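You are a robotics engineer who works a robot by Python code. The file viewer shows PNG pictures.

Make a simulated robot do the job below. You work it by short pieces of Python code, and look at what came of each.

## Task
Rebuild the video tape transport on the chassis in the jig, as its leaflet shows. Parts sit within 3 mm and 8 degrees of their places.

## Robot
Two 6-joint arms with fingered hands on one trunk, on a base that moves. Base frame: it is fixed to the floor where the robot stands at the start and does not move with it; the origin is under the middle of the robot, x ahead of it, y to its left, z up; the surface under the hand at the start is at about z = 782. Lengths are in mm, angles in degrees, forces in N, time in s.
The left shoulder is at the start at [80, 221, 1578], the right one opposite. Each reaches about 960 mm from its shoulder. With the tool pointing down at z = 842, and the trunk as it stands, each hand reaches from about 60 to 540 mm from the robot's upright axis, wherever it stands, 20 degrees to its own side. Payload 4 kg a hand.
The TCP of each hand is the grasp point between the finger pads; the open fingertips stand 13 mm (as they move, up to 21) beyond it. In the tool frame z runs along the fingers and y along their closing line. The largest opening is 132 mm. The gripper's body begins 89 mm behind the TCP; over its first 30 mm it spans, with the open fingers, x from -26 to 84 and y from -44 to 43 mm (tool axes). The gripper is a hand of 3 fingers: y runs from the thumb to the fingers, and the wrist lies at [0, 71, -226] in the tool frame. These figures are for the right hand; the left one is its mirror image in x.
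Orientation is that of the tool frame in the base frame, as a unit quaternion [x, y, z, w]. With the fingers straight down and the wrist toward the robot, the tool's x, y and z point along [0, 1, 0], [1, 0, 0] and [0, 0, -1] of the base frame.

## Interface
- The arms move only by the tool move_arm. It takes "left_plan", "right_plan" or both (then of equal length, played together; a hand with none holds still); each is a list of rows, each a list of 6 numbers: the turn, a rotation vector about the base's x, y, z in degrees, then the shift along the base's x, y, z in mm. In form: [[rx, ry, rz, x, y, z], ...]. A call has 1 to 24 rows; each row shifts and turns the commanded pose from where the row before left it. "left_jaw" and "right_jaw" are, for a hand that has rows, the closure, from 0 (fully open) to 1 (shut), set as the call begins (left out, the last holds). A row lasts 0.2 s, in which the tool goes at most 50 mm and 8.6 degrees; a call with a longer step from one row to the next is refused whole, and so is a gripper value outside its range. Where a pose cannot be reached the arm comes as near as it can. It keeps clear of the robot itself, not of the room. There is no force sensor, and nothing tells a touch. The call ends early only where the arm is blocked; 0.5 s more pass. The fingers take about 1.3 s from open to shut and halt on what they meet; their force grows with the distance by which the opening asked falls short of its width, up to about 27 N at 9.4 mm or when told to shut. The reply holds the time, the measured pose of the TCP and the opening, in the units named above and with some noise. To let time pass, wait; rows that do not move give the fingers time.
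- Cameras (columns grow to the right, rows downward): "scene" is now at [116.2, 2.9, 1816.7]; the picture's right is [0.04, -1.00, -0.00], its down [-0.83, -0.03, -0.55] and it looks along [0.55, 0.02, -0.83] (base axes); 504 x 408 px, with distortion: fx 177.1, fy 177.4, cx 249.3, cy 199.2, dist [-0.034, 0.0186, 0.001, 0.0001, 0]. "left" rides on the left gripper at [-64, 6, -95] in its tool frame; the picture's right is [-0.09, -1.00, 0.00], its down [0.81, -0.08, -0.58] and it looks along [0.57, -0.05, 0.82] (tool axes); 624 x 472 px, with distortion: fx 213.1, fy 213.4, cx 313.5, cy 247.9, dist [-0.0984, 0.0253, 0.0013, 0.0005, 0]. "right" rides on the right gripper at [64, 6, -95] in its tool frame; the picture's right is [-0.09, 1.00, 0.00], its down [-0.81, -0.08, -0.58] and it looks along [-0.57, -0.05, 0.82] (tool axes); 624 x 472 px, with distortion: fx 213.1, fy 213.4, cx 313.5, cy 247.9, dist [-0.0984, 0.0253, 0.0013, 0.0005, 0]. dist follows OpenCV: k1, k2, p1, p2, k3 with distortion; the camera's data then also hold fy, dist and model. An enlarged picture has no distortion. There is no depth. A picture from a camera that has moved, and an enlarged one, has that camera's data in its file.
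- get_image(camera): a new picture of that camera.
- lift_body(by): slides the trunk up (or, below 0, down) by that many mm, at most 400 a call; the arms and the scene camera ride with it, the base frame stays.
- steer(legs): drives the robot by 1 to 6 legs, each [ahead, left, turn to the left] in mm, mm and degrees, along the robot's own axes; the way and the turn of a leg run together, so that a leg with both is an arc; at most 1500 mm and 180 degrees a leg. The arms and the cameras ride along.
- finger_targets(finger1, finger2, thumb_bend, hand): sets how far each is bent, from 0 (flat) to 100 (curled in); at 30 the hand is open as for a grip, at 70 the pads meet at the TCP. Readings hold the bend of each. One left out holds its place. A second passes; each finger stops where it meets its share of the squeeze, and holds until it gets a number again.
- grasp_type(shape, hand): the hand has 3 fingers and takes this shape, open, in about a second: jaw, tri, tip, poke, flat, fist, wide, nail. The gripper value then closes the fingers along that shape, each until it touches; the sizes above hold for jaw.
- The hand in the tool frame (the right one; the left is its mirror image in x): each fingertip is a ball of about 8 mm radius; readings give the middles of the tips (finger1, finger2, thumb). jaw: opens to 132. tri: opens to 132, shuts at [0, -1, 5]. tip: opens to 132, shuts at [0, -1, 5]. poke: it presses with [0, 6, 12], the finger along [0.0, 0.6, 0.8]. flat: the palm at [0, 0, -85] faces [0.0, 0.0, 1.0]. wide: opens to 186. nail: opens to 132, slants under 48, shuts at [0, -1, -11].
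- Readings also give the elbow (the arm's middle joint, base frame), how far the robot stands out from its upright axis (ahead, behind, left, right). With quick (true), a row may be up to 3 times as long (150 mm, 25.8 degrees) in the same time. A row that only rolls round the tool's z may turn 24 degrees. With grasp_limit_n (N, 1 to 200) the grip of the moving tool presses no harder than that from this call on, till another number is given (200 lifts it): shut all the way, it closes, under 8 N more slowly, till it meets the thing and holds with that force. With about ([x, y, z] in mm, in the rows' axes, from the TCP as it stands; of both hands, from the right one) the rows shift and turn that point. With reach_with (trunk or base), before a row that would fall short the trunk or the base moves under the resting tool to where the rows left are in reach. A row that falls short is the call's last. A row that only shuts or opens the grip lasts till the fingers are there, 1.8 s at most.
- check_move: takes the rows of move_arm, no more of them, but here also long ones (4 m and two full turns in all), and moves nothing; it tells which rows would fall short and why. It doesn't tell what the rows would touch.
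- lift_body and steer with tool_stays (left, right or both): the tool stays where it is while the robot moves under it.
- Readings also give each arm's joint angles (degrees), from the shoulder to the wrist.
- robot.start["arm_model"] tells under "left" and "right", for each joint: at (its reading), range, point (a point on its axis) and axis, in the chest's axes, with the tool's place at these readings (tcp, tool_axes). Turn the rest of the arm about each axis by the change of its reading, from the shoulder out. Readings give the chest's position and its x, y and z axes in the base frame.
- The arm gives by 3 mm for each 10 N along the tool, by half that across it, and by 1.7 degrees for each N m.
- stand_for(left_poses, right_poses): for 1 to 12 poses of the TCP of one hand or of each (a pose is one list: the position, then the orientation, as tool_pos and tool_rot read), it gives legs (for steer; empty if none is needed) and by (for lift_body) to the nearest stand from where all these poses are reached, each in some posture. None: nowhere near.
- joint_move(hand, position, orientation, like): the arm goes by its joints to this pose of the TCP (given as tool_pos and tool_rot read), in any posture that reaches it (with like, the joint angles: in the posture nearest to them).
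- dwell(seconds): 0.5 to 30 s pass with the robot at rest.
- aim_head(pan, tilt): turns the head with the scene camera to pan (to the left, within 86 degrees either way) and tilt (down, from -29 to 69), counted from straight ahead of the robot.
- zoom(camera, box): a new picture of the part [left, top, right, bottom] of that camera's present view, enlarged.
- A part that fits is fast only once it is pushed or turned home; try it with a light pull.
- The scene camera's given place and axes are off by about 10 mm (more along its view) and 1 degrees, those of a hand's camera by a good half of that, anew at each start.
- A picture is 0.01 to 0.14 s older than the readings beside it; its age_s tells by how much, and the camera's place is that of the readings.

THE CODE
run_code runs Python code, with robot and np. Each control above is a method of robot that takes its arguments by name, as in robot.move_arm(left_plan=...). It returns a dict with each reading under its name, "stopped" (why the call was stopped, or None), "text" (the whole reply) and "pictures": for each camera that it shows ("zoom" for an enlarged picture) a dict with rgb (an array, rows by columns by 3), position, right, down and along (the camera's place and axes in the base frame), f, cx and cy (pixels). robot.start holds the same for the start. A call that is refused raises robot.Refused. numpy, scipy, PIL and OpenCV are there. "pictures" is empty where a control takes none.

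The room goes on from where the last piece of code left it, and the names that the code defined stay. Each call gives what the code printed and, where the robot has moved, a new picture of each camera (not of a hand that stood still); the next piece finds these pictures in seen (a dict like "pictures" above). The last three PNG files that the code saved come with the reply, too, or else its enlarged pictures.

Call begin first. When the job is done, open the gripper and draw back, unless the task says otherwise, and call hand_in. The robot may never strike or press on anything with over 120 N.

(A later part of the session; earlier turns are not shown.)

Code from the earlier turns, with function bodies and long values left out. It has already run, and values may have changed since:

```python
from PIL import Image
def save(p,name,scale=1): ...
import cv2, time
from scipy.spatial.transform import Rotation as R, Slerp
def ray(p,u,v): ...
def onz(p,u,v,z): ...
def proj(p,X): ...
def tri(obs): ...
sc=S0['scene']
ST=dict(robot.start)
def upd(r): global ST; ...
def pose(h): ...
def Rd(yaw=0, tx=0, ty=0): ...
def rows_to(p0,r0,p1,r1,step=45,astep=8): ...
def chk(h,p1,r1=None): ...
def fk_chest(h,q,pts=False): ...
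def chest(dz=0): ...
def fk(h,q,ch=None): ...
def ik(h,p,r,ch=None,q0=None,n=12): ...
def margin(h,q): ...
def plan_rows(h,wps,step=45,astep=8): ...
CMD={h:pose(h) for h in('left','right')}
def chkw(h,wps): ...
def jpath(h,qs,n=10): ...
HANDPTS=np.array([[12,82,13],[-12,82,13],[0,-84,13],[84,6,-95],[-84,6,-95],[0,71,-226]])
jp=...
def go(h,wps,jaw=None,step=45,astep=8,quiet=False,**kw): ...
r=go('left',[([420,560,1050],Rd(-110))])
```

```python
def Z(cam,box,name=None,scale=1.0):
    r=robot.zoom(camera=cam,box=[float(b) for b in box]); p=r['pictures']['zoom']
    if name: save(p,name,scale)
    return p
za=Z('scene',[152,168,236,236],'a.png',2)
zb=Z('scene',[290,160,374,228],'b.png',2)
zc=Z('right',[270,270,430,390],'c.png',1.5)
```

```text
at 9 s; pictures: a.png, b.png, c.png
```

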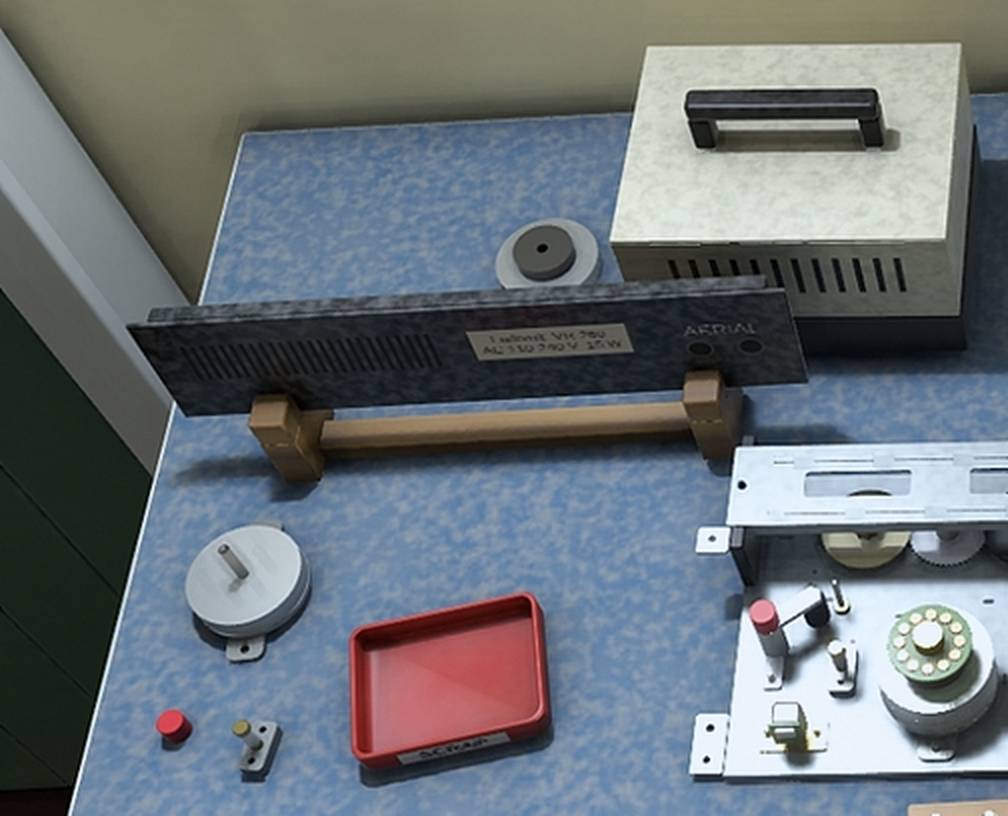

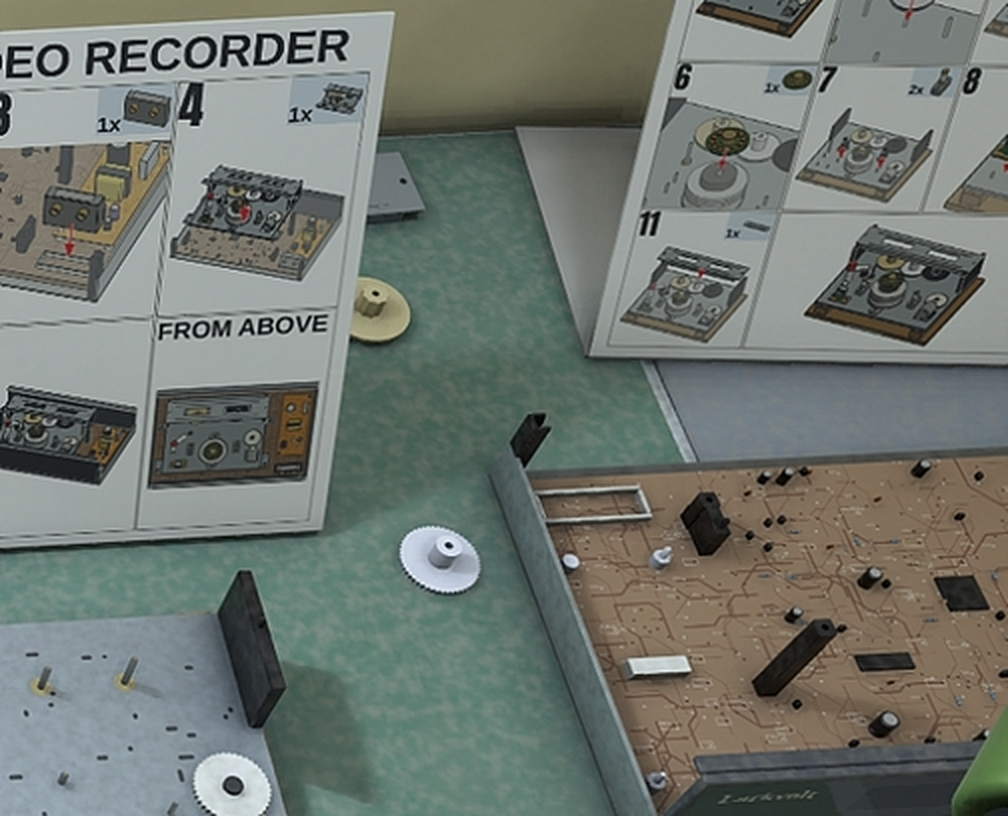

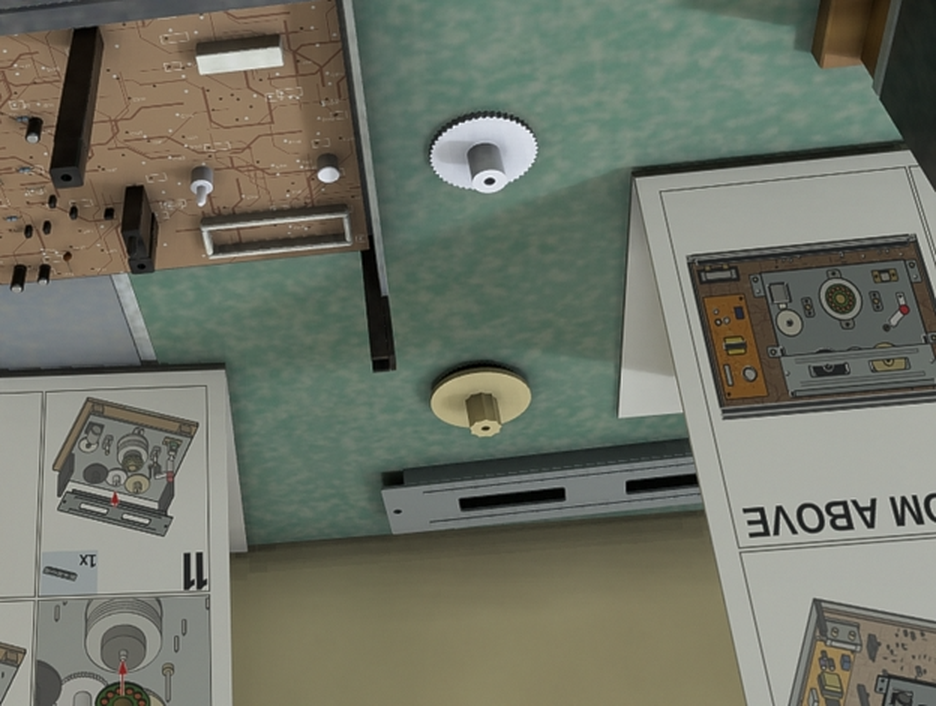

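```python
pr=seen['right']; pl=seen['left']; sc=seen['scene']
print('front edge right cam',onz(pr,44,227,782),onz(pr,247,193,782),onz(pr,610,143,782))
print('left cam corners',onz(pl,333,119,782),onz(pl,384,335,782),onz(pl,35,243,782))
print('scene',onz(sc,154,257,782),onz(sc,272,252,782),onz(sc,439,242,782))
for n,(p,u,v,z) in dict(lowdrum=(za,250/2,590/2,800),cap=(za,174/2,728/2,790),guideL=(za,258/2,750/2,788),updrum=(za,546/2,260/2,800),backL=(za,243/2,133/2,782),
   gear=(zb,440/2,560/2,786),beige=(zb,370/2,310/2,786),plateR=(zb,415/2,185/2,790),back=(zb,450/2,130/2,782),leafRfront=(zb,322/2,535/2,782),leaf2Lfront=(zb,588/2,357/2,782),leaf2back=(zb,517/2,128/2,782),
   gear_r=(zc,484/1.5,152/1.5,786),beige_r=(zc,481/1.5,398/1.5,786),plate_r=(zc,398/1.5,511/1.5,792),leafback=(zc,618/1.5,416/1.5,782),leaffront=(zc,633/1.5,172/1.5,782),wall=(zc,400/1.5,537/1.5,782)).items():
    print(n,onz(p,u,v,z))
print('leaflet top right',tri([(zb,393/2,13/2),(pr,413,461)]))
```

```text
front edge right cam [  501.3  -1099.48   782.  ] [ 474.99 -670.09  782.  ] [432.85 -99.34 782.  ]
left cam corners [381.33 598.28 782.  ] [969.79 635.52 782.  ] [428.27 -91.95 782.  ]
scene [379.93 568.51 782.  ] [ 436.91 -118.18  782.  ] [  534.82 -1143.87   782.  ]
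lowdrum [632.86 522.1  800.  ]
cap [555.15 544.37 790.  ]
guideL [545.28 497.5  788.  ]
updrum [861.94 406.17 800.  ]
backL [969.   628.15 782.  ]
gear [ 759.78 -504.93  786.  ]
beige [ 943.23 -499.12  786.  ]
plateR [1045.44 -546.08  790.  ]
back [1102.88 -583.64  782.  ]
leafRfront [ 776.96 -441.42  782.  ]
leaf2Lfront [ 914.26 -629.18  782.  ]
leaf2back [1106.4  -628.97  782.  ]
gear_r [ 742.26 -481.64  786.  ]
beige_r [ 930.9  -476.04  786.  ]
plate_r [1032.56 -519.84  792.  ]
leafback [ 961.04 -402.01  782.  ]
leaffront [ 764.95 -415.89  782.  ]
wall [1084.68 -517.87  782.  ]
leaflet top right (array([ 913.46, -408.28, 1058.  ]), [6.29, 6.29])
at 9 s; pictures: none, as the robot has not moved
```

```python
def Ry(yaw,tilt=0,head=0):
    # tool down with yaw, then tilted so that the fingers point outward along heading 'head'
    ax=np.array([np.sin(np.radians(head)),-np.cos(np.radians(head)),0])
    return R.from_rotvec(ax*np.radians(tilt))*Rd(yaw)
w=[([600,-720,1080],Ry(70,30,-22))]
print(Ry(70,30,-22).apply([0,0,1]))
print(chkw('right',w))
```

```text
[ 0.46 -0.19 -0.87]
every row is in reach
right fingertips at the last pose, as now bent (base frame): [[615.0, -647.0, 1070.0], [634.0, -654.0, 1082.0], [573.0, -790.0, 1079.0]]
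at 9 s; pictures: scene
```

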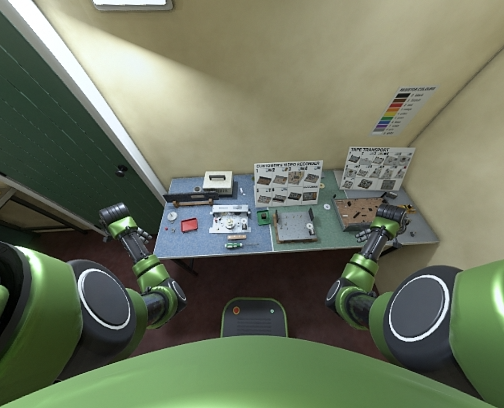

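```python
r=go('right',w)
```

```text
right at [ 596.4 -716.9 1082.8] err [-3.6  3.1  2.8] [ 0.14 -0.09  0.26] w 132.0 q [41.9, 33.3, 0.0, 61.7, -33.3, -57.3, -92.2] t 11.1
at 11 s; pictures: scene, right
```

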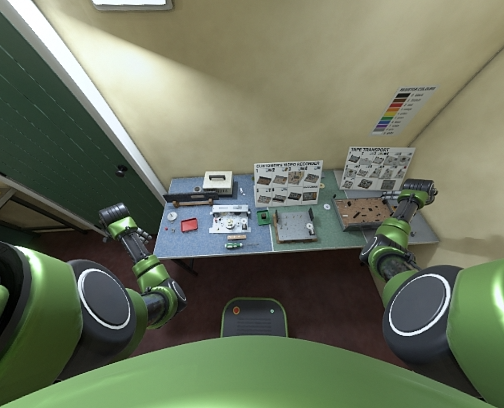

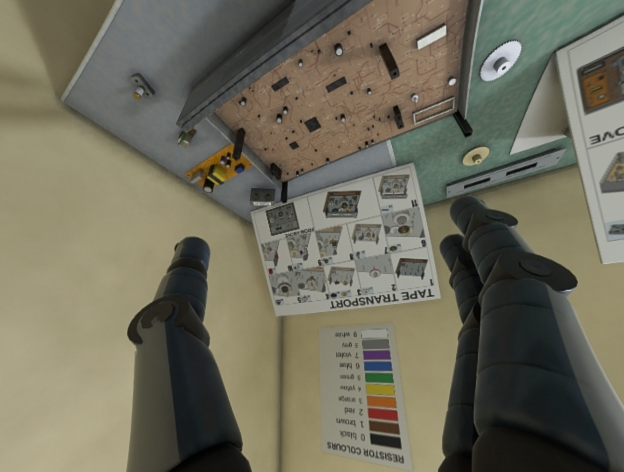

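```python
pr=seen['right']
cs=[(440,298),(275,316),(250,210),(413,163)] # TL,TR,BR,BL of the leaflet as read
def dirs(p,uv): return np.array([ray(p,u,v)[1] for u,v in uv])
D=dirs(pr,cs)
# parallelogram fit: t0*d0+t2*d2 = t1*d1+t3*d3
A=np.stack([D[0],-D[1],D[2],-D[3]],1); tt=np.linalg.svd(A)[2][-1]; tt*=np.sign(tt[0])
o=np.array(pr['position']); tt*= (784-o[2])/(tt[3]*D[3][2]); C=o+D*tt[:,None]; print(C,np.linalg.norm(C[1]-C[0]),np.linalg.norm(C[3]-C[0]))
zs=[Z('right',[x,y,x+104,y+78]) for x in (245,340) for y in (160,200,240)]
W,H=2200,int(2200*np.linalg.norm(C[3]-C[0])/np.linalg.norm(C[1]-C[0]))
uu,vv=np.meshgrid(np.linspace(0,1,W),np.linspace(0,1,H))
P=(C[0]+uu[...,None]*(C[1]-C[0])+vv[...,None]*(C[3]-C[0])).reshape(-1,3)
out=np.zeros((H,W,3));wt=np.zeros((H,W,1))+1e-6
for z in zs:
    m=proj(z,P).reshape(H,W,2).astype(np.float32)
    im=cv2.remap(z['rgb'],m[...,0],m[...,1],cv2.INTER_CUBIC)
    wv=np.clip(np.minimum(np.minimum(m[...,0],622-m[...,0]),np.minimum(m[...,1],470-m[...,1])),0,None)[...,None]**2
    out+=im*wv;wt+=wv
leaf=np.clip(out/wt*1.3,0,255).astype(np.uint8)
Image.fromarray(leaf[100:H*2//3+60,:1150]).save('a.png');Image.fromarray(leaf[100:H*2//3+60,1050:]).save('b.png');Image.fromarray(leaf[H*2//3-20:,:]).save('c.png')
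```

```text
[[ 1042.63  -608.69  1049.37]
 [ 1020.48 -1029.91  1052.96]
 [  872.1  -1026.08   787.59]
 [  894.25  -604.86   784.  ]] 421.81152197339793 304.06090826037763
at 11 s; pictures: a.png, b.png
```

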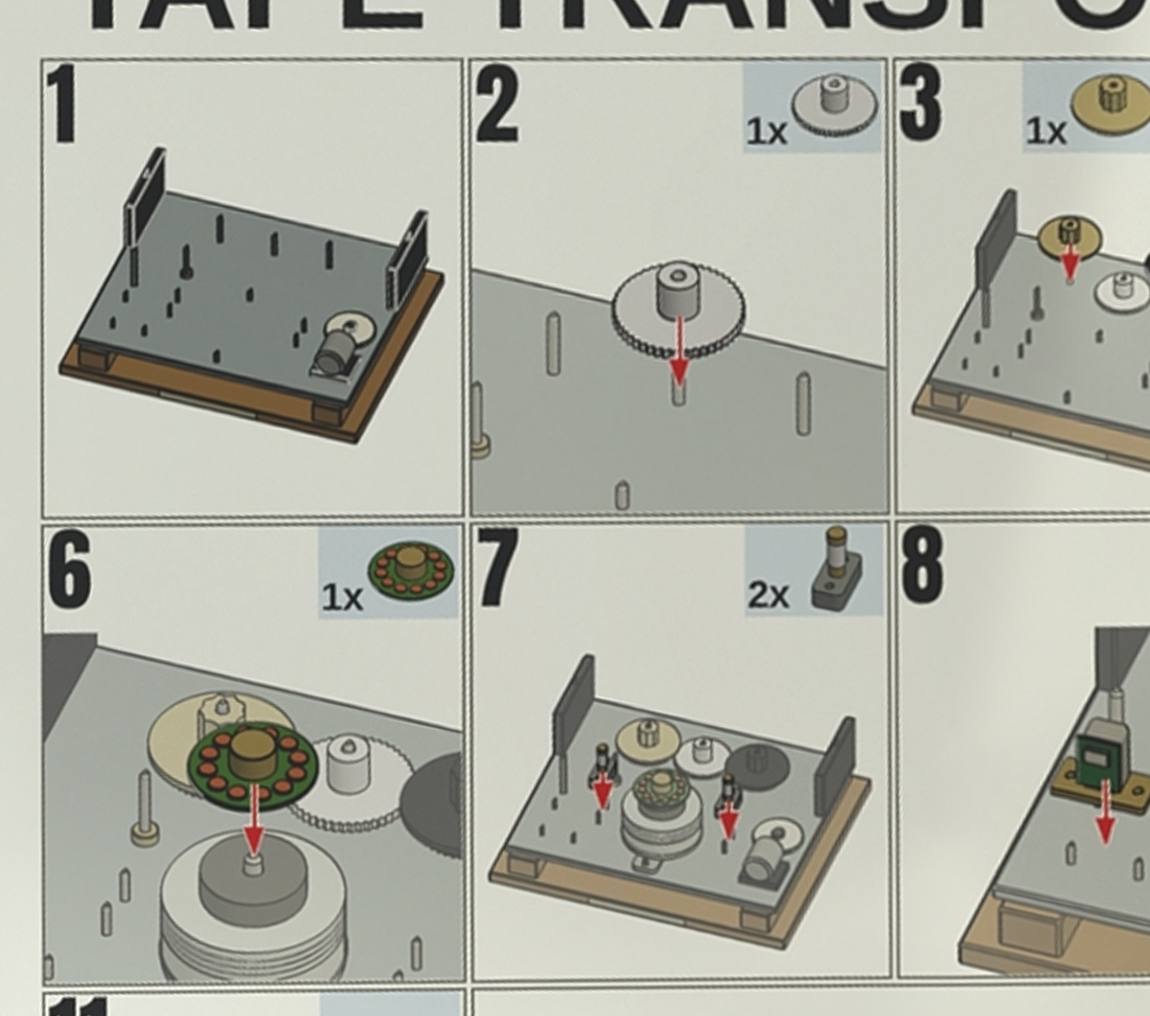

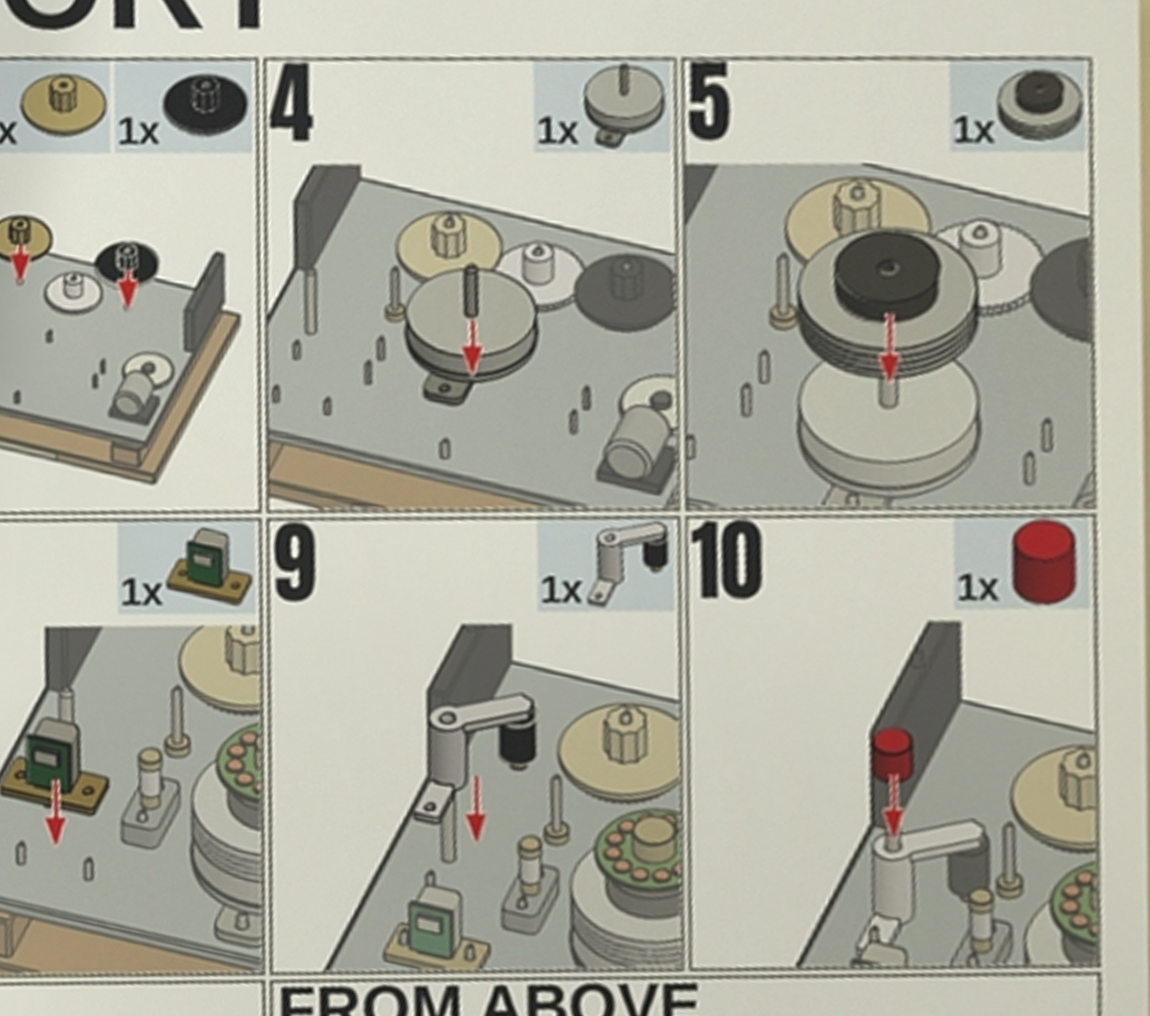

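```python
Image.fromarray(leaf[H*2//3-20:,:1200]).save('a.png');Image.fromarray(leaf[H*2//3-20:,1300:]).resize((1350,int((H-(H*2//3-20))*1.5)),Image.LANCZOS).save('b.png')
zc=Z('right',[110,60,290,215],'c.png',1.6)
```

```text
at 11 s; pictures: a.png, b.png, c.png
```

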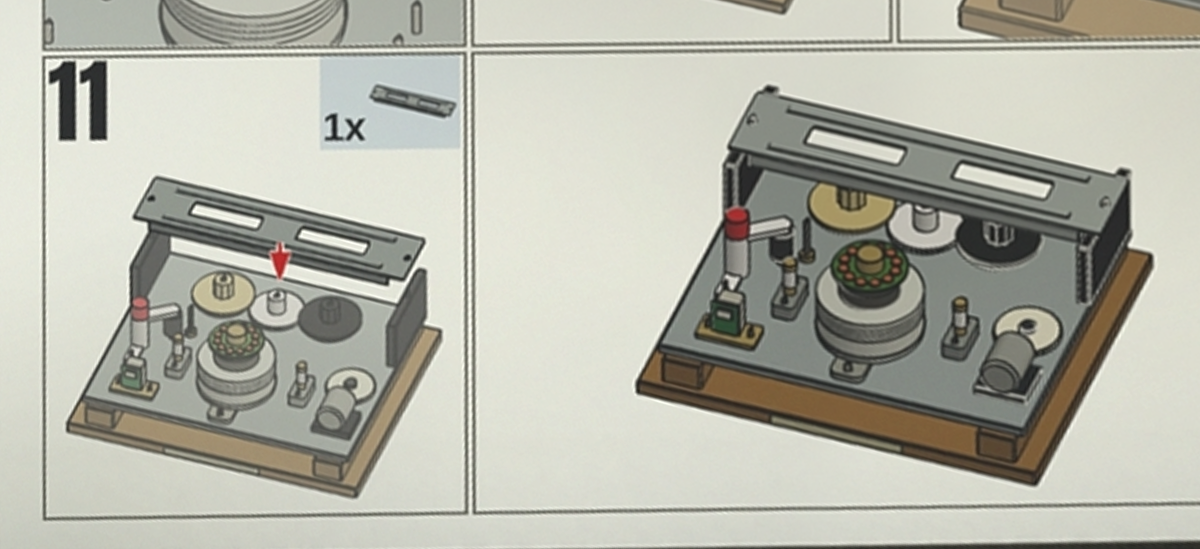

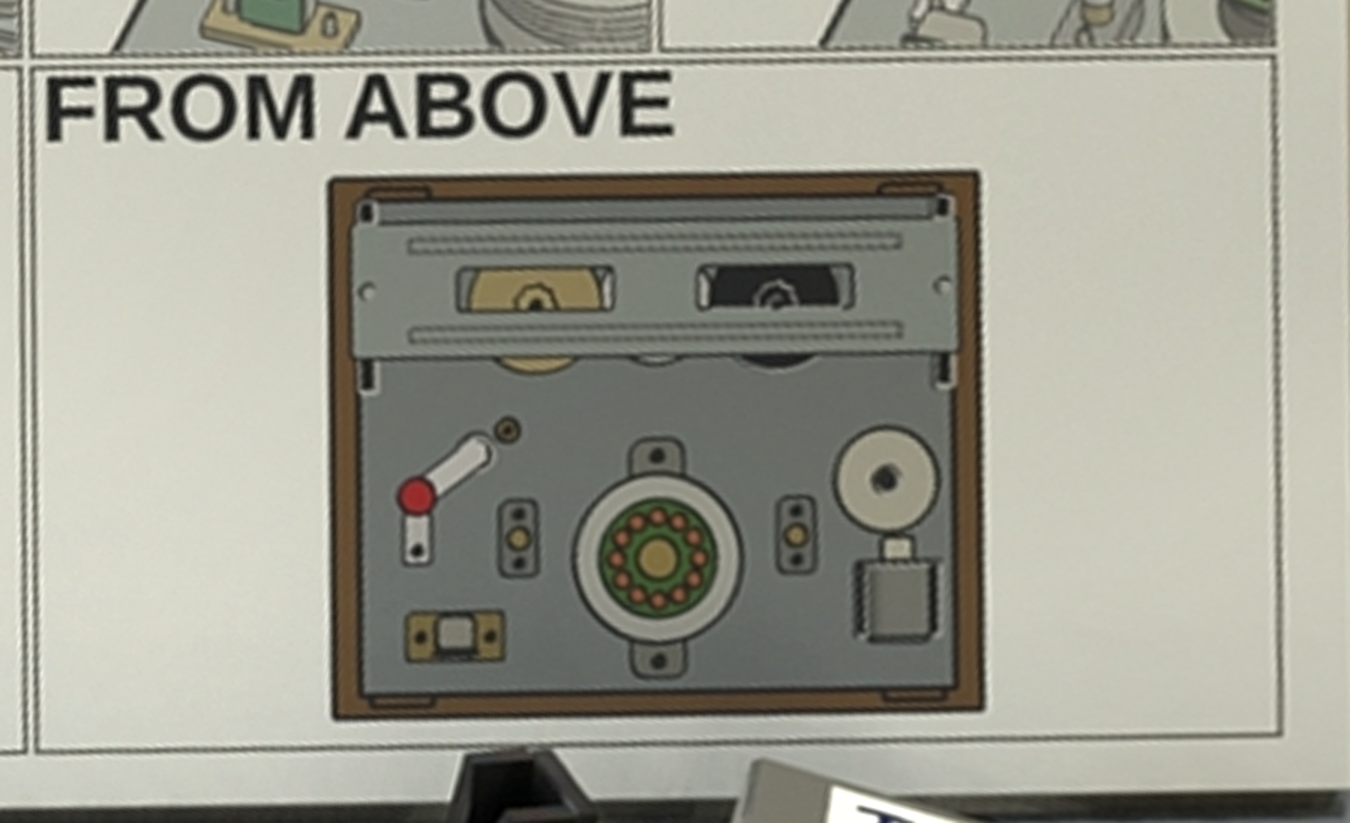

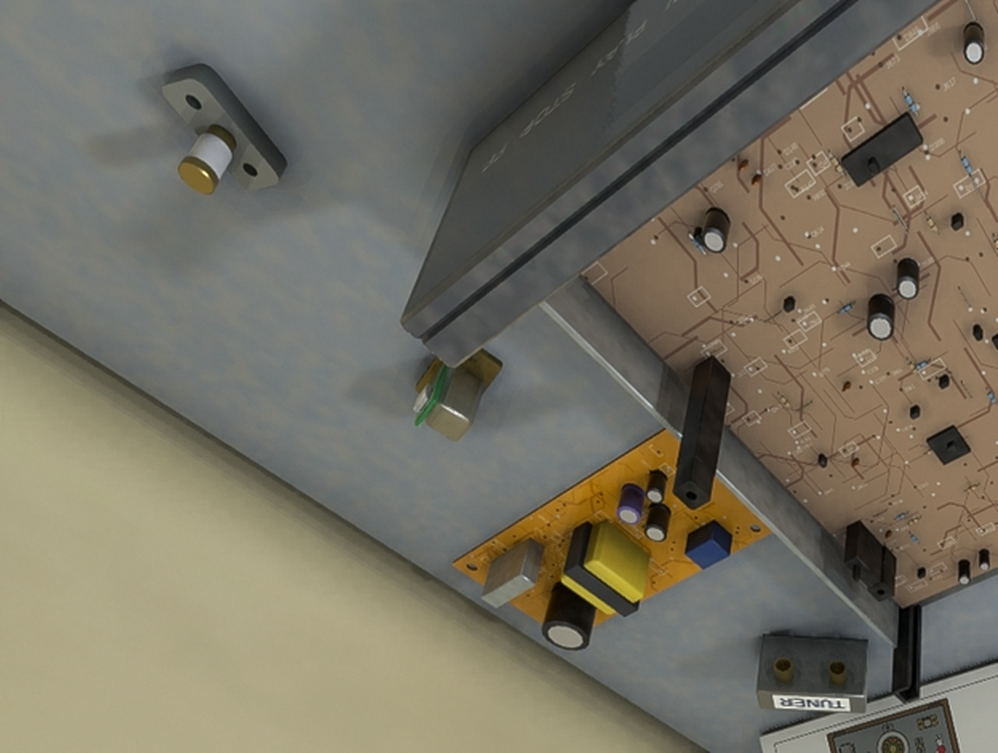

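```python
for w in ([([330,560,1000],Ry(-150,35,-110))],[([330,560,1000],Ry(-160,25,-110))],[([330,560,1000],Ry(-140,40,-120))]):
    print(chkw('left',w), [np.round(q).astype(int).tolist() for q in ik('left',*w[0],q0=ST['left_joint angles'])])
```

```text
left hand would fall short: row 1 (row 1: joint 6 at its end (1 is at the shoulder); short by 66.0 mm and 34.0 degrees; another posture of the arm reaches the last pose; with reach_with the robot looks for a place from which the rows are in reach)
left fingertips at the last pose, as now bent (base frame): [[260.0, 539.0, 1024.0], [273.0, 521.0, 1033.0], [389.0, 585.0, 964.0]] []
left hand would fall short: row 1 (row 1: joint 6 at its end (1 is at the shoulder); short by 72.0 mm and 39.0 degrees; another posture of the arm reaches the last pose; with reach_with the robot looks for a place from which the rows are in reach)
left fingertips at the last pose, as now bent (base frame): [[255.0, 547.0, 1012.0], [264.0, 526.0, 1020.0], [396.0, 580.0, 976.0]] []
left hand would fall short: row 1 (row 1: joint 6 at its end (1 is at the shoulder); short by 56.0 mm and 27.0 degrees; another posture of the arm reaches the last pose; with reach_with the robot looks for a place from which the rows are in reach)
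left fingertips at the last pose, as now bent (base frame): [[270.0, 532.0, 1039.0], [286.0, 515.0, 1044.0], [376.0, 592.0, 952.0]] []
at 11 s; pictures: scene
```

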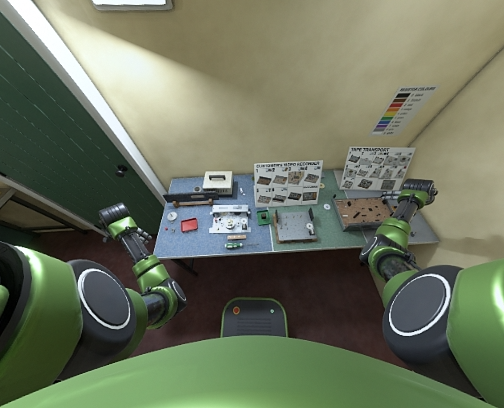

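```python
def ikq(h,p,r,ch=None):
    s=ik(h,p,r,ch,q0=ST[h+'_joint angles']); return np.round(s[0]).astype(int).tolist() if s else None
for p in ([330,450,950],[300,500,900],[330,400,900]):
  for yaw in (-90,-110):
    for tl,hd in ((30,180),(45,180),(30,220),(45,220)):
        print(p,yaw,tl,hd,ikq('left',p,Ry(yaw,tl,hd)))
```

```text
[330, 450, 950] -90 30 180 [24, 3, 0, 83, -48, -93, -124]
[330, 450, 950] -90 45 180 [21, 12, 0, 66, -54, -99, -126]
[330, 450, 950] -90 30 220 [35, 5, 0, 84, -29, -94, -133]
[330, 450, 950] -90 45 220 [35, 15, 0, 66, -29, -100, -138]
[330, 450, 950] -110 30 180 [25, 0, 0, 88, -39, -84, -143]
[330, 450, 950] -110 45 180 [23, 8, 0, 73, -45, -91, -145]
[330, 450, 950] -110 30 220 [37, 3, 0, 88, -19, -86, -152]
[330, 450, 950] -110 45 220 [37, 13, 0, 72, -18, -94, -155]
[300, 500, 900] -90 30 180 [32, 5, 0, 72, -49, -81, -123]
[300, 500, 900] -90 45 180 [29, 15, 0, 52, -56, -87, -122]
[300, 500, 900] -90 30 220 [42, 8, 0, 72, -30, -82, -136]
[300, 500, 900] -90 45 220 [42, 21, 0, 50, -30, -86, -138]
[300, 500, 900] -110 30 180 [34, 2, 0, 78, -40, -72, -144]
[300, 500, 900] -110 45 180 [30, 11, 0, 61, -47, -79, -143]
[300, 500, 900] -110 30 220 [45, 6, 0, 76, -19, -75, -157]
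[300, 500, 900] -110 45 220 [45, 17, 0, 57, -20, -82, -158]
[330, 400, 900] -90 30 180 [17, 2, 0, 75, -47, -92, -113]
[330, 400, 900] -90 45 180 [15, 13, 0, 55, -50, -97, -115]
[330, 400, 900] -90 30 220 [28, 3, 0, 78, -29, -90, -124]
[330, 400, 900] -90 45 220 [30, 13, 0, 60, -26, -95, -129]
[330, 400, 900] -110 30 180 [18, -1, 0, 81, -40, -82, -132]
[330, 400, 900] -110 45 180 [16, 9, 0, 64, -43, -89, -134]
[330, 400, 900] -110 30 220 [31, 0, 0, 83, -20, -81, -143]
[330, 400, 900] -110 45 220 [32, 10, 0, 67, -17, -89, -148]
at 11 s; pictures: none, as the robot has not moved
```

```python
r=go('left',[([300,500,950],Ry(-105,50,225))])
```

```text
left at [297.2 498.  952. ] err [-2.8 -2.   2. ] [0.11 0.04 0.24] w 131.9 q [46.1, 17.6, 0.0, 63.7, -19.0, -94.6, -158.8] t 13.1
at 13 s; pictures: scene, left
```

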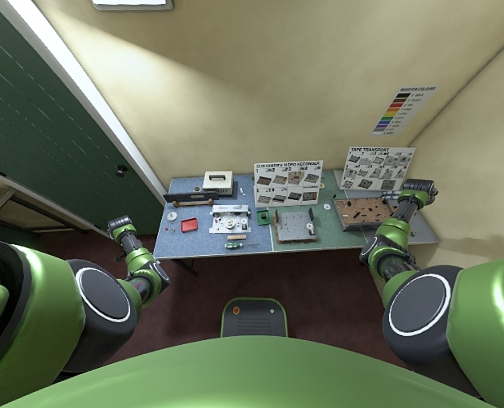

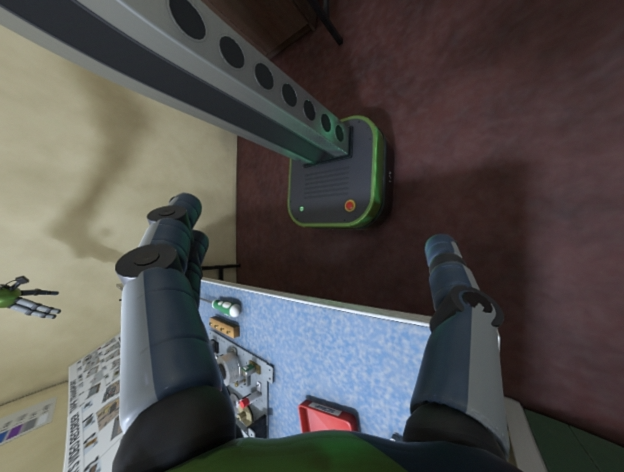

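```python
pl=seen['left']; sc=seen['scene']
for z in (250,300,350): print(z,'base',onz(pl,289,215,z),onz(pl,378,218,z),onz(pl,375,120,z),'col',onz(pl,313,163,z),onz(pl,348,151,z))
print('foot',onz(sc,197,274,0),onz(sc,190,267,0),'right foot',onz(pl,240,265,0),'behind',onz(pl,341,43,0), 'wall', onz(pl,237,200,0))
Z('scene',[150,235,234,303],'a.png',1.5)
Z('left',[200,100,410,320],'b.png',1.5)
```

```text
250 base [ 174.6  -233.81  250.  ] [205.   250.53 250.  ] [-186.67  226.42  250.  ] col [-69.85 -84.   250.  ] [-85.75 107.14 250.  ]
300 base [ 182.21 -182.91  300.  ] [210.68 270.74 300.  ] [-156.16  248.15  300.  ] col [-46.75 -42.6  300.  ] [-61.64 136.44 300.  ]
350 base [ 189.82 -132.01  350.  ] [216.37 290.95 350.  ] [-125.66  269.89  350.  ] col [-23.64  -1.19 350.  ] [-37.53 165.73 350.  ]
foot [439.08 522.15   0.  ] [500.8  604.38   0.  ] right foot [  546.67 -1081.47     0.  ] behind [-897.3  -108.62    0.  ] wall [  -29.21 -1159.62     0.  ]
at 13 s; pictures: a.png, b.png
```

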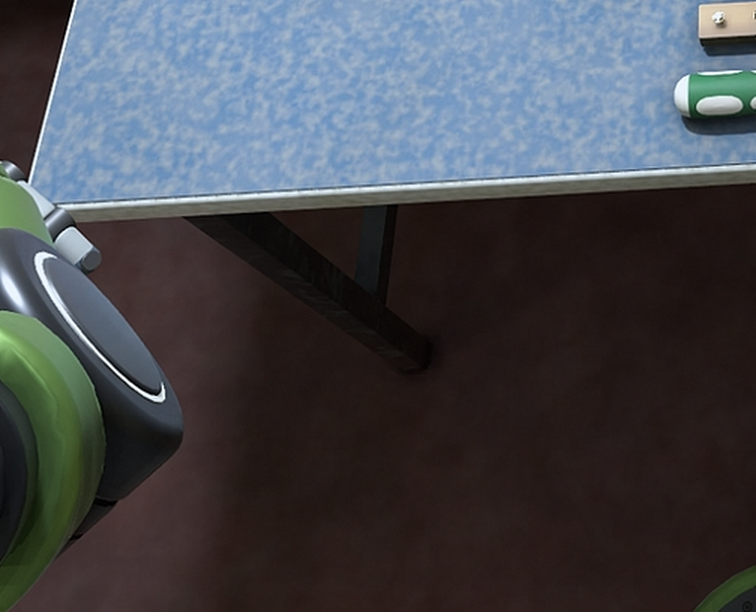

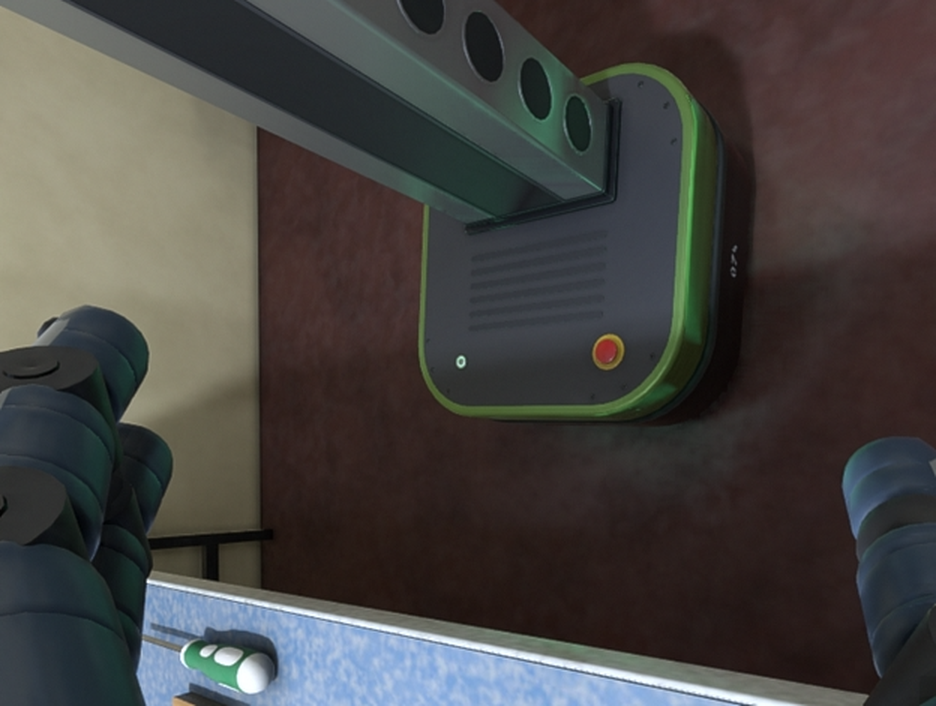

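```python
def sync(*hs):
    for h in hs or ('left','right'): CMD[h]=pose(h)
sync()
go('left',[([330,480,1050],Rd(-105))])
go('right',[([330,-480,1050],Rd(105))])
r=robot.get_image(camera='right'); print(r['text']); print(r.keys())
Ps=[]
for i in range(8):
    r=robot.get_image(camera='right'); p=r['pictures']['right']; Ps.append(np.r_[p['position'],1000*p['along']])
print(np.array(Ps))
Ps=[]
for i in range(6):
    r=upd(robot.dwell(seconds=0.5)); p,q=pose('right'); Ps.append(np.r_[p,(q*Rd(105).inv()).as_rotvec(degrees=True)])
print(np.array(Ps))
```

```text
left at [ 330.7  480.5 1049.3] err [ 0.7  0.5 -0.7] [ 0.33 -0.16  0.07] w 131.9 q [39.7, -11.5, 0.0, 119.8, -22.6, -74.7, -145.3] t 15.3
right at [ 328.2 -483.4 1046.7] err [-1.8 -3.4 -3.3] [-0.13  0.1  -0.05] w 132.0 q [39.8, -11.6, 0.0, 119.6, -22.7, -74.7, -145.4] t 17.6
taken
dict_keys(['stopped', 'text', 'taken', 'pictures'])
[[ 266.3 -491.6 1144.9  564.4   95.  -820. ]
 [ 266.3 -491.6 1144.9  564.4   95.  -820. ]
 [ 266.3 -491.6 1144.9  564.4   95.  -820. ]
 [ 266.3 -491.6 1144.9  564.4   95.  -820. ]
 [ 266.3 -491.6 1144.9  564.4   95.  -820. ]
 [ 266.3 -491.6 1144.9  564.4   95.  -820. ]
 [ 266.3 -491.6 1144.9  564.4   95.  -820. ]
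 [ 266.3 -491.6 1144.9  564.4   95.  -820. ]]
[[ 328.   -483.   1047.     -0.13    0.1    -0.18]
 [ 328.1  -483.1  1047.     -0.13    0.1    -0.18]
 [ 328.1  -483.2  1047.     -0.13    0.1    -0.18]
 [ 328.1  -483.2  1047.     -0.13    0.1    -0.18]
 [ 328.1  -483.1  1047.     -0.13    0.1    -0.18]
 [ 328.1  -483.1  1047.     -0.13    0.1    -0.18]]
at 21 s; pictures: scene, right, left
```

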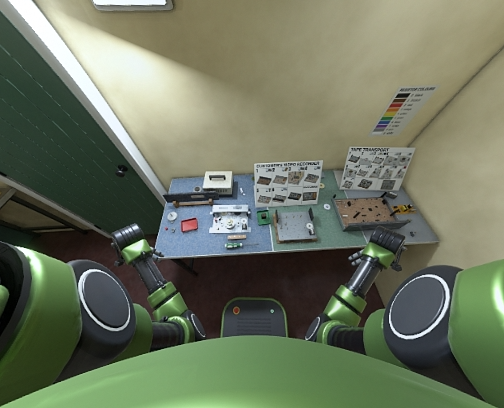

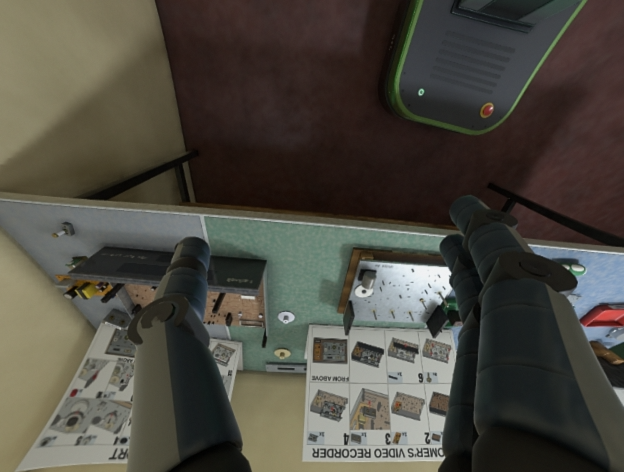

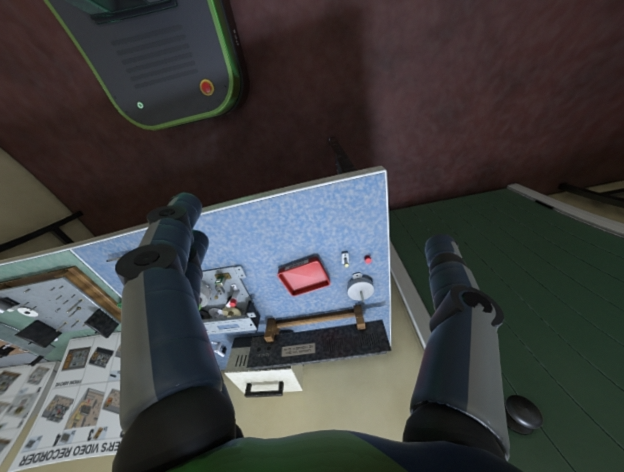

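```python
def drive(x,y,hd,**kw):
    X,Y,Hd=ST['robot x, y, heading']; a=np.radians(Hd)
    d=np.array([x-X,y-Y]); leg=[float(d[0]*np.cos(a)+d[1]*np.sin(a)),float(-d[0]*np.sin(a)+d[1]*np.cos(a)),float(hd-Hd)]
    r=upd(robot.steer(legs=[leg],**kw)); sync(); print('base',ST['robot x, y, heading'],'t',ST['time_s'],'L',ST['left_tool_pos'],'R',ST['right_tool_pos']); return r
r=drive(220,-250,4); print(r['text'])
```

```text
base [226.0, -243.8, 4.0] t 23.4 L [528.1, 255.1, 1049.5] R [589.6, -705.8, 1046.8]
time_s: 23.4
left_tool_pos: [528.1, 255.1, 1049.5]
left_tool_rot: [0.995, -0.097, 0.001, -0.003]
left_gripper_width: 131.9
left_shape: jaw
left_bend: [30.0, 30.0, 30.0]
left_fingertips: [[-11.6, 74.0, 4.4], [12.0, 73.8, 5.1], [0.1, -75.2, 4.4]]
left_joint angles: [39.7, -11.3, 0.0, 119.7, -22.6, -74.9, -145.3]
left_elbow: [264.3, -48.9, 1202.1]
right_tool_pos: [589.6, -705.8, 1046.8]
right_tool_rot: [-0.163, 0.987, -0.001, -0.002]
right_gripper_width: 132.0
right_shape: jaw
right_bend: [30.0, 30.0, 30.0]
right_fingertips: [[11.6, 73.6, 4.9], [-12.3, 74.1, 5.4], [0.3, -75.3, 4.0]]
right_joint angles: [39.9, -11.5, 0.0, 119.6, -22.7, -74.8, -145.4]
right_elbow: [292.2, -441.1, 1203.9]
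trunk travel left (down, up): [-831.0, 9.0]
robot x, y, heading: [226.0, -243.8, 4.0]
stands out: [382.0, 290.0, 567.0, 568.0]
chest position: [232.5, -247.6, 1578.2]
chest axes: [[0.9977, 0.0682, -0.0021], [-0.0681, 0.9977, 0.0009], [0.0021, -0.0008, 1.0]]
head pan, tilt: [2.1, 56.1]
at 23 s; pictures: scene, right, left
```

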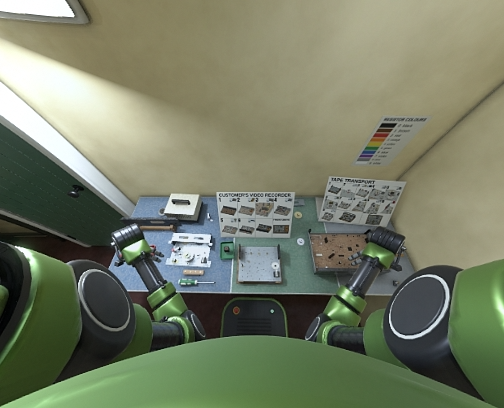

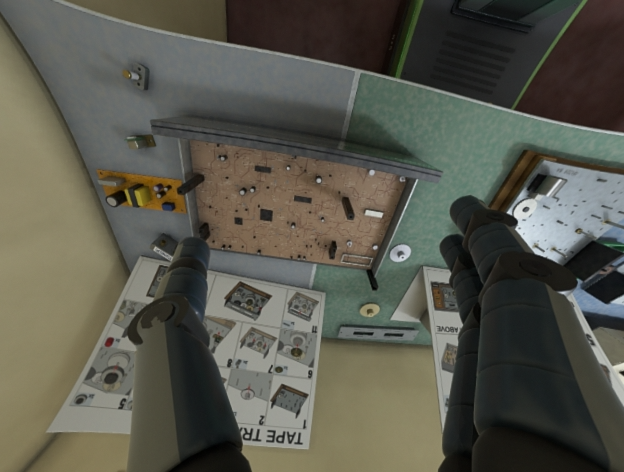

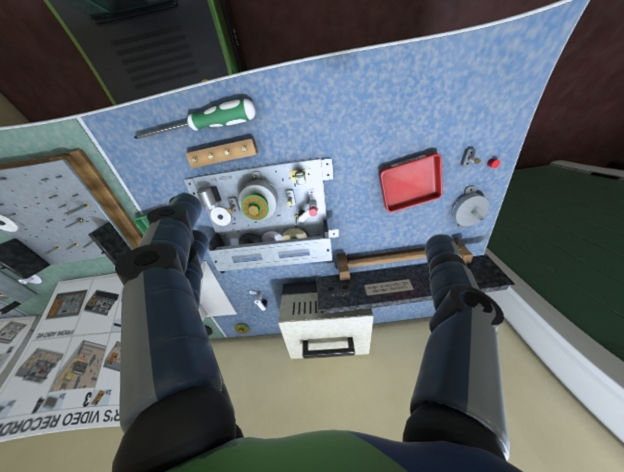

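```python
za=Z('left',[190,270,294,348],'a.png',1.5)
zb=Z('right',[325,265,445,355],'b.png',1.5)
zc=Z('scene',[222,230,306,298],'c.png',2)
print('stator',onz(seen['left'],241,328,788),'dark',onz(seen['left'],208,330,788))
```

```text
stator [969.05   3.1  788.  ] dark [ 972.84 -100.14  788.  ]
at 23 s; pictures: a.png, b.png, c.png
```

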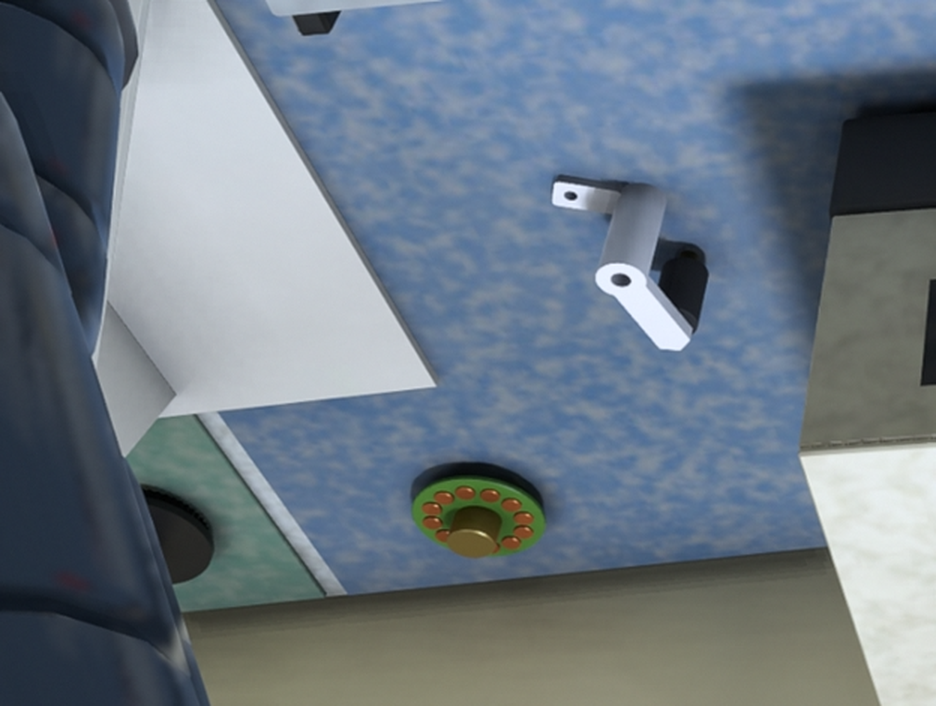

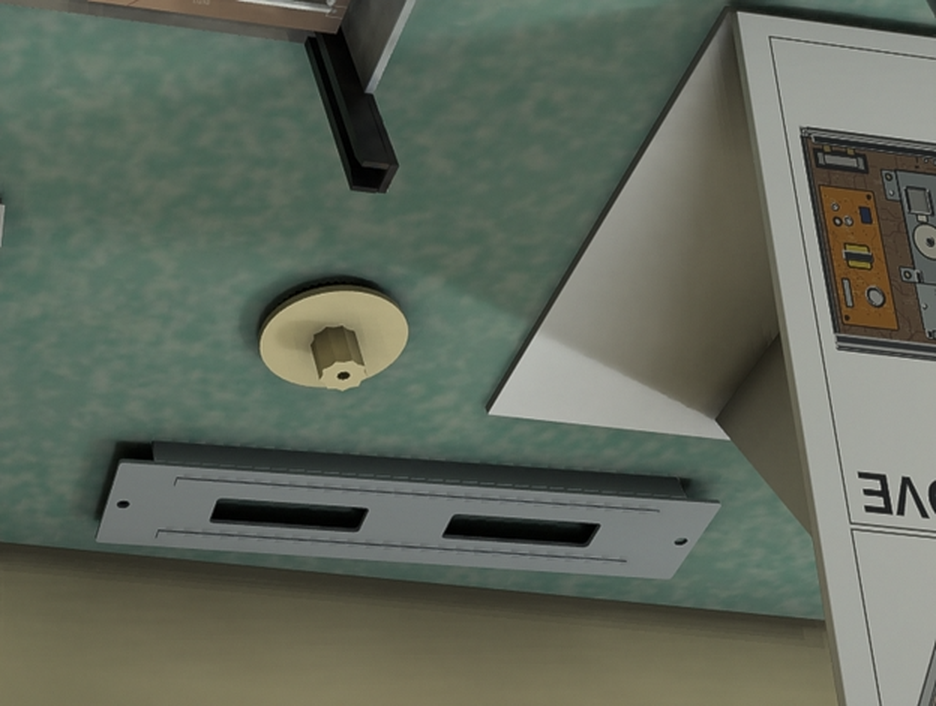

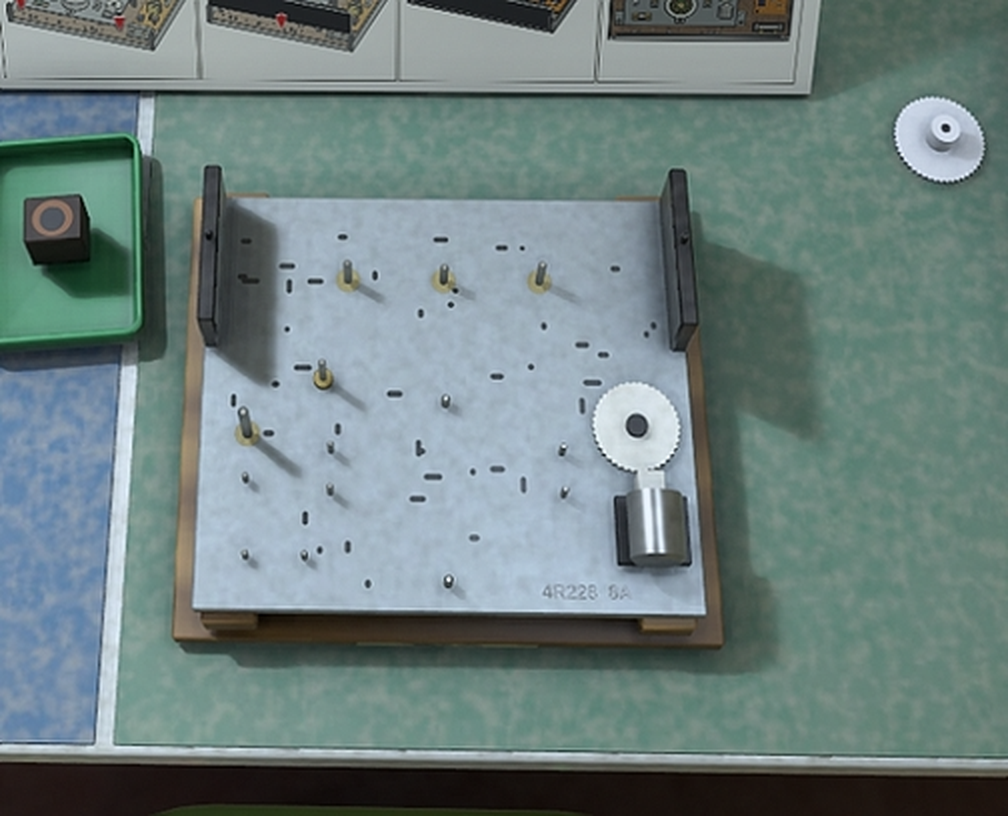

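```python
for p in ([600,-255,900],[600,-255,820],[560,-180,820],[670,-255,830]):
    for yaw in (60,75,94,120,140,160):
        print(p,yaw,ikq('right',p,Rd(yaw)))
```

```text
[600, -255, 900] 60 None
[600, -255, 900] 75 None
[600, -255, 900] 94 [-42, 3, 0, 80, -31, -109, -52]
[600, -255, 900] 120 [-44, -2, 0, 85, -38, -96, -72]
[600, -255, 900] 140 [-45, -5, 0, 89, -40, -84, -87]
[600, -255, 900] 160 [-44, -9, 0, 93, -39, -71, -103]
[600, -255, 820] 60 [-37, 12, 0, 54, -13, -104, -18]
[600, -255, 820] 75 [-39, 11, 0, 56, -20, -101, -30]
[600, -255, 820] 94 [-42, 8, 0, 59, -29, -96, -44]
[600, -255, 820] 120 [-44, 3, 0, 65, -38, -84, -63]
[600, -255, 820] 140 [-45, -1, 0, 70, -42, -73, -77]
[600, -255, 820] 160 [-44, -5, 0, 74, -43, -60, -93]
[560, -180, 820] 60 [-48, 18, 0, 45, -6, -103, -8]
[560, -180, 820] 75 [-50, 17, 0, 47, -14, -102, -19]
[560, -180, 820] 94 [-53, 14, 0, 51, -23, -98, -34]
[560, -180, 820] 120 [-56, 10, 0, 57, -34, -89, -53]
[560, -180, 820] 140 [-57, 5, 0, 63, -40, -80, -68]
[560, -180, 820] 160 [-57, 1, 0, 68, -43, -68, -83]
[670, -255, 830] 60 [-31, 23, 0, 38, -16, -99, -22]
[670, -255, 830] 75 [-33, 21, 0, 43, -23, -96, -34]
[670, -255, 830] 94 [-35, 17, 0, 49, -32, -91, -48]
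[670, -255, 830] 120 [-37, 11, 0, 57, -40, -80, -68]
[670, -255, 830] 140 [-37, 7, 0, 63, -43, -69, -83]
[670, -255, 830] 160 [-36, 3, 0, 68, -42, -56, -101]
at 23 s; pictures: none, as the robot has not moved
```

```python
def campose(h):
    p=robot.get_image(camera=h)['pictures'][h]; return p
def snap(cam,X,w=104,name=None,scale=1,base=None):
    b=base or campose(cam); u,v=proj(b,X)[0]; Hh,Ww=b['rgb'].shape[:2]; hh=w*Hh/Ww
    u=np.clip(u,w/2,Ww-w/2); v=np.clip(v,hh/2,Hh-hh/2)
    p=dict(Z(cam,[u-w/2,v-hh/2,u+w/2,v+hh/2],name,scale)); p['cam']=cam
    if cam!='scene': p['tcp']=pose(cam)
    return p
sync()
go('right',[([620,-450,1000],Rd(105)),([620,-255,930],Rd(100))])
p=snap('right',[600,-255,800],300,'a.png',1.5); print({k:v for k,v in p.items() if k!='rgb'})
```

```text
right at [ 621.8 -254.1  932.8] err [1.8 0.9 2.8] [-0.21 -0.25  0.1 ] w 132.0 q [-40.4, 2.5, 0.0, 86.0, -34.7, -109.8, -61.7] t 26.9
{'position': array([ 557.9, -259.3, 1028. ]), 'right': array([-0.08,  1.  , -0.  ]), 'down': array([0.81, 0.07, 0.58]), 'along': array([ 0.58,  0.05, -0.82]), 'f': 399.8, 'cx': 310.2, 'cy': 437.4, 'age_s': 0.034, 'cam': 'right', 'tcp': (array([ 621.8, -254.1,  932.8]), Rotation.from_matrix(array([[-0.98, -0.18,  0.  ],
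                            [-0.18,  0.98, -0.  ],
                            [-0.  , -0.  , -1.  ]])))}
at 27 s; pictures: scene, right, a.png
```

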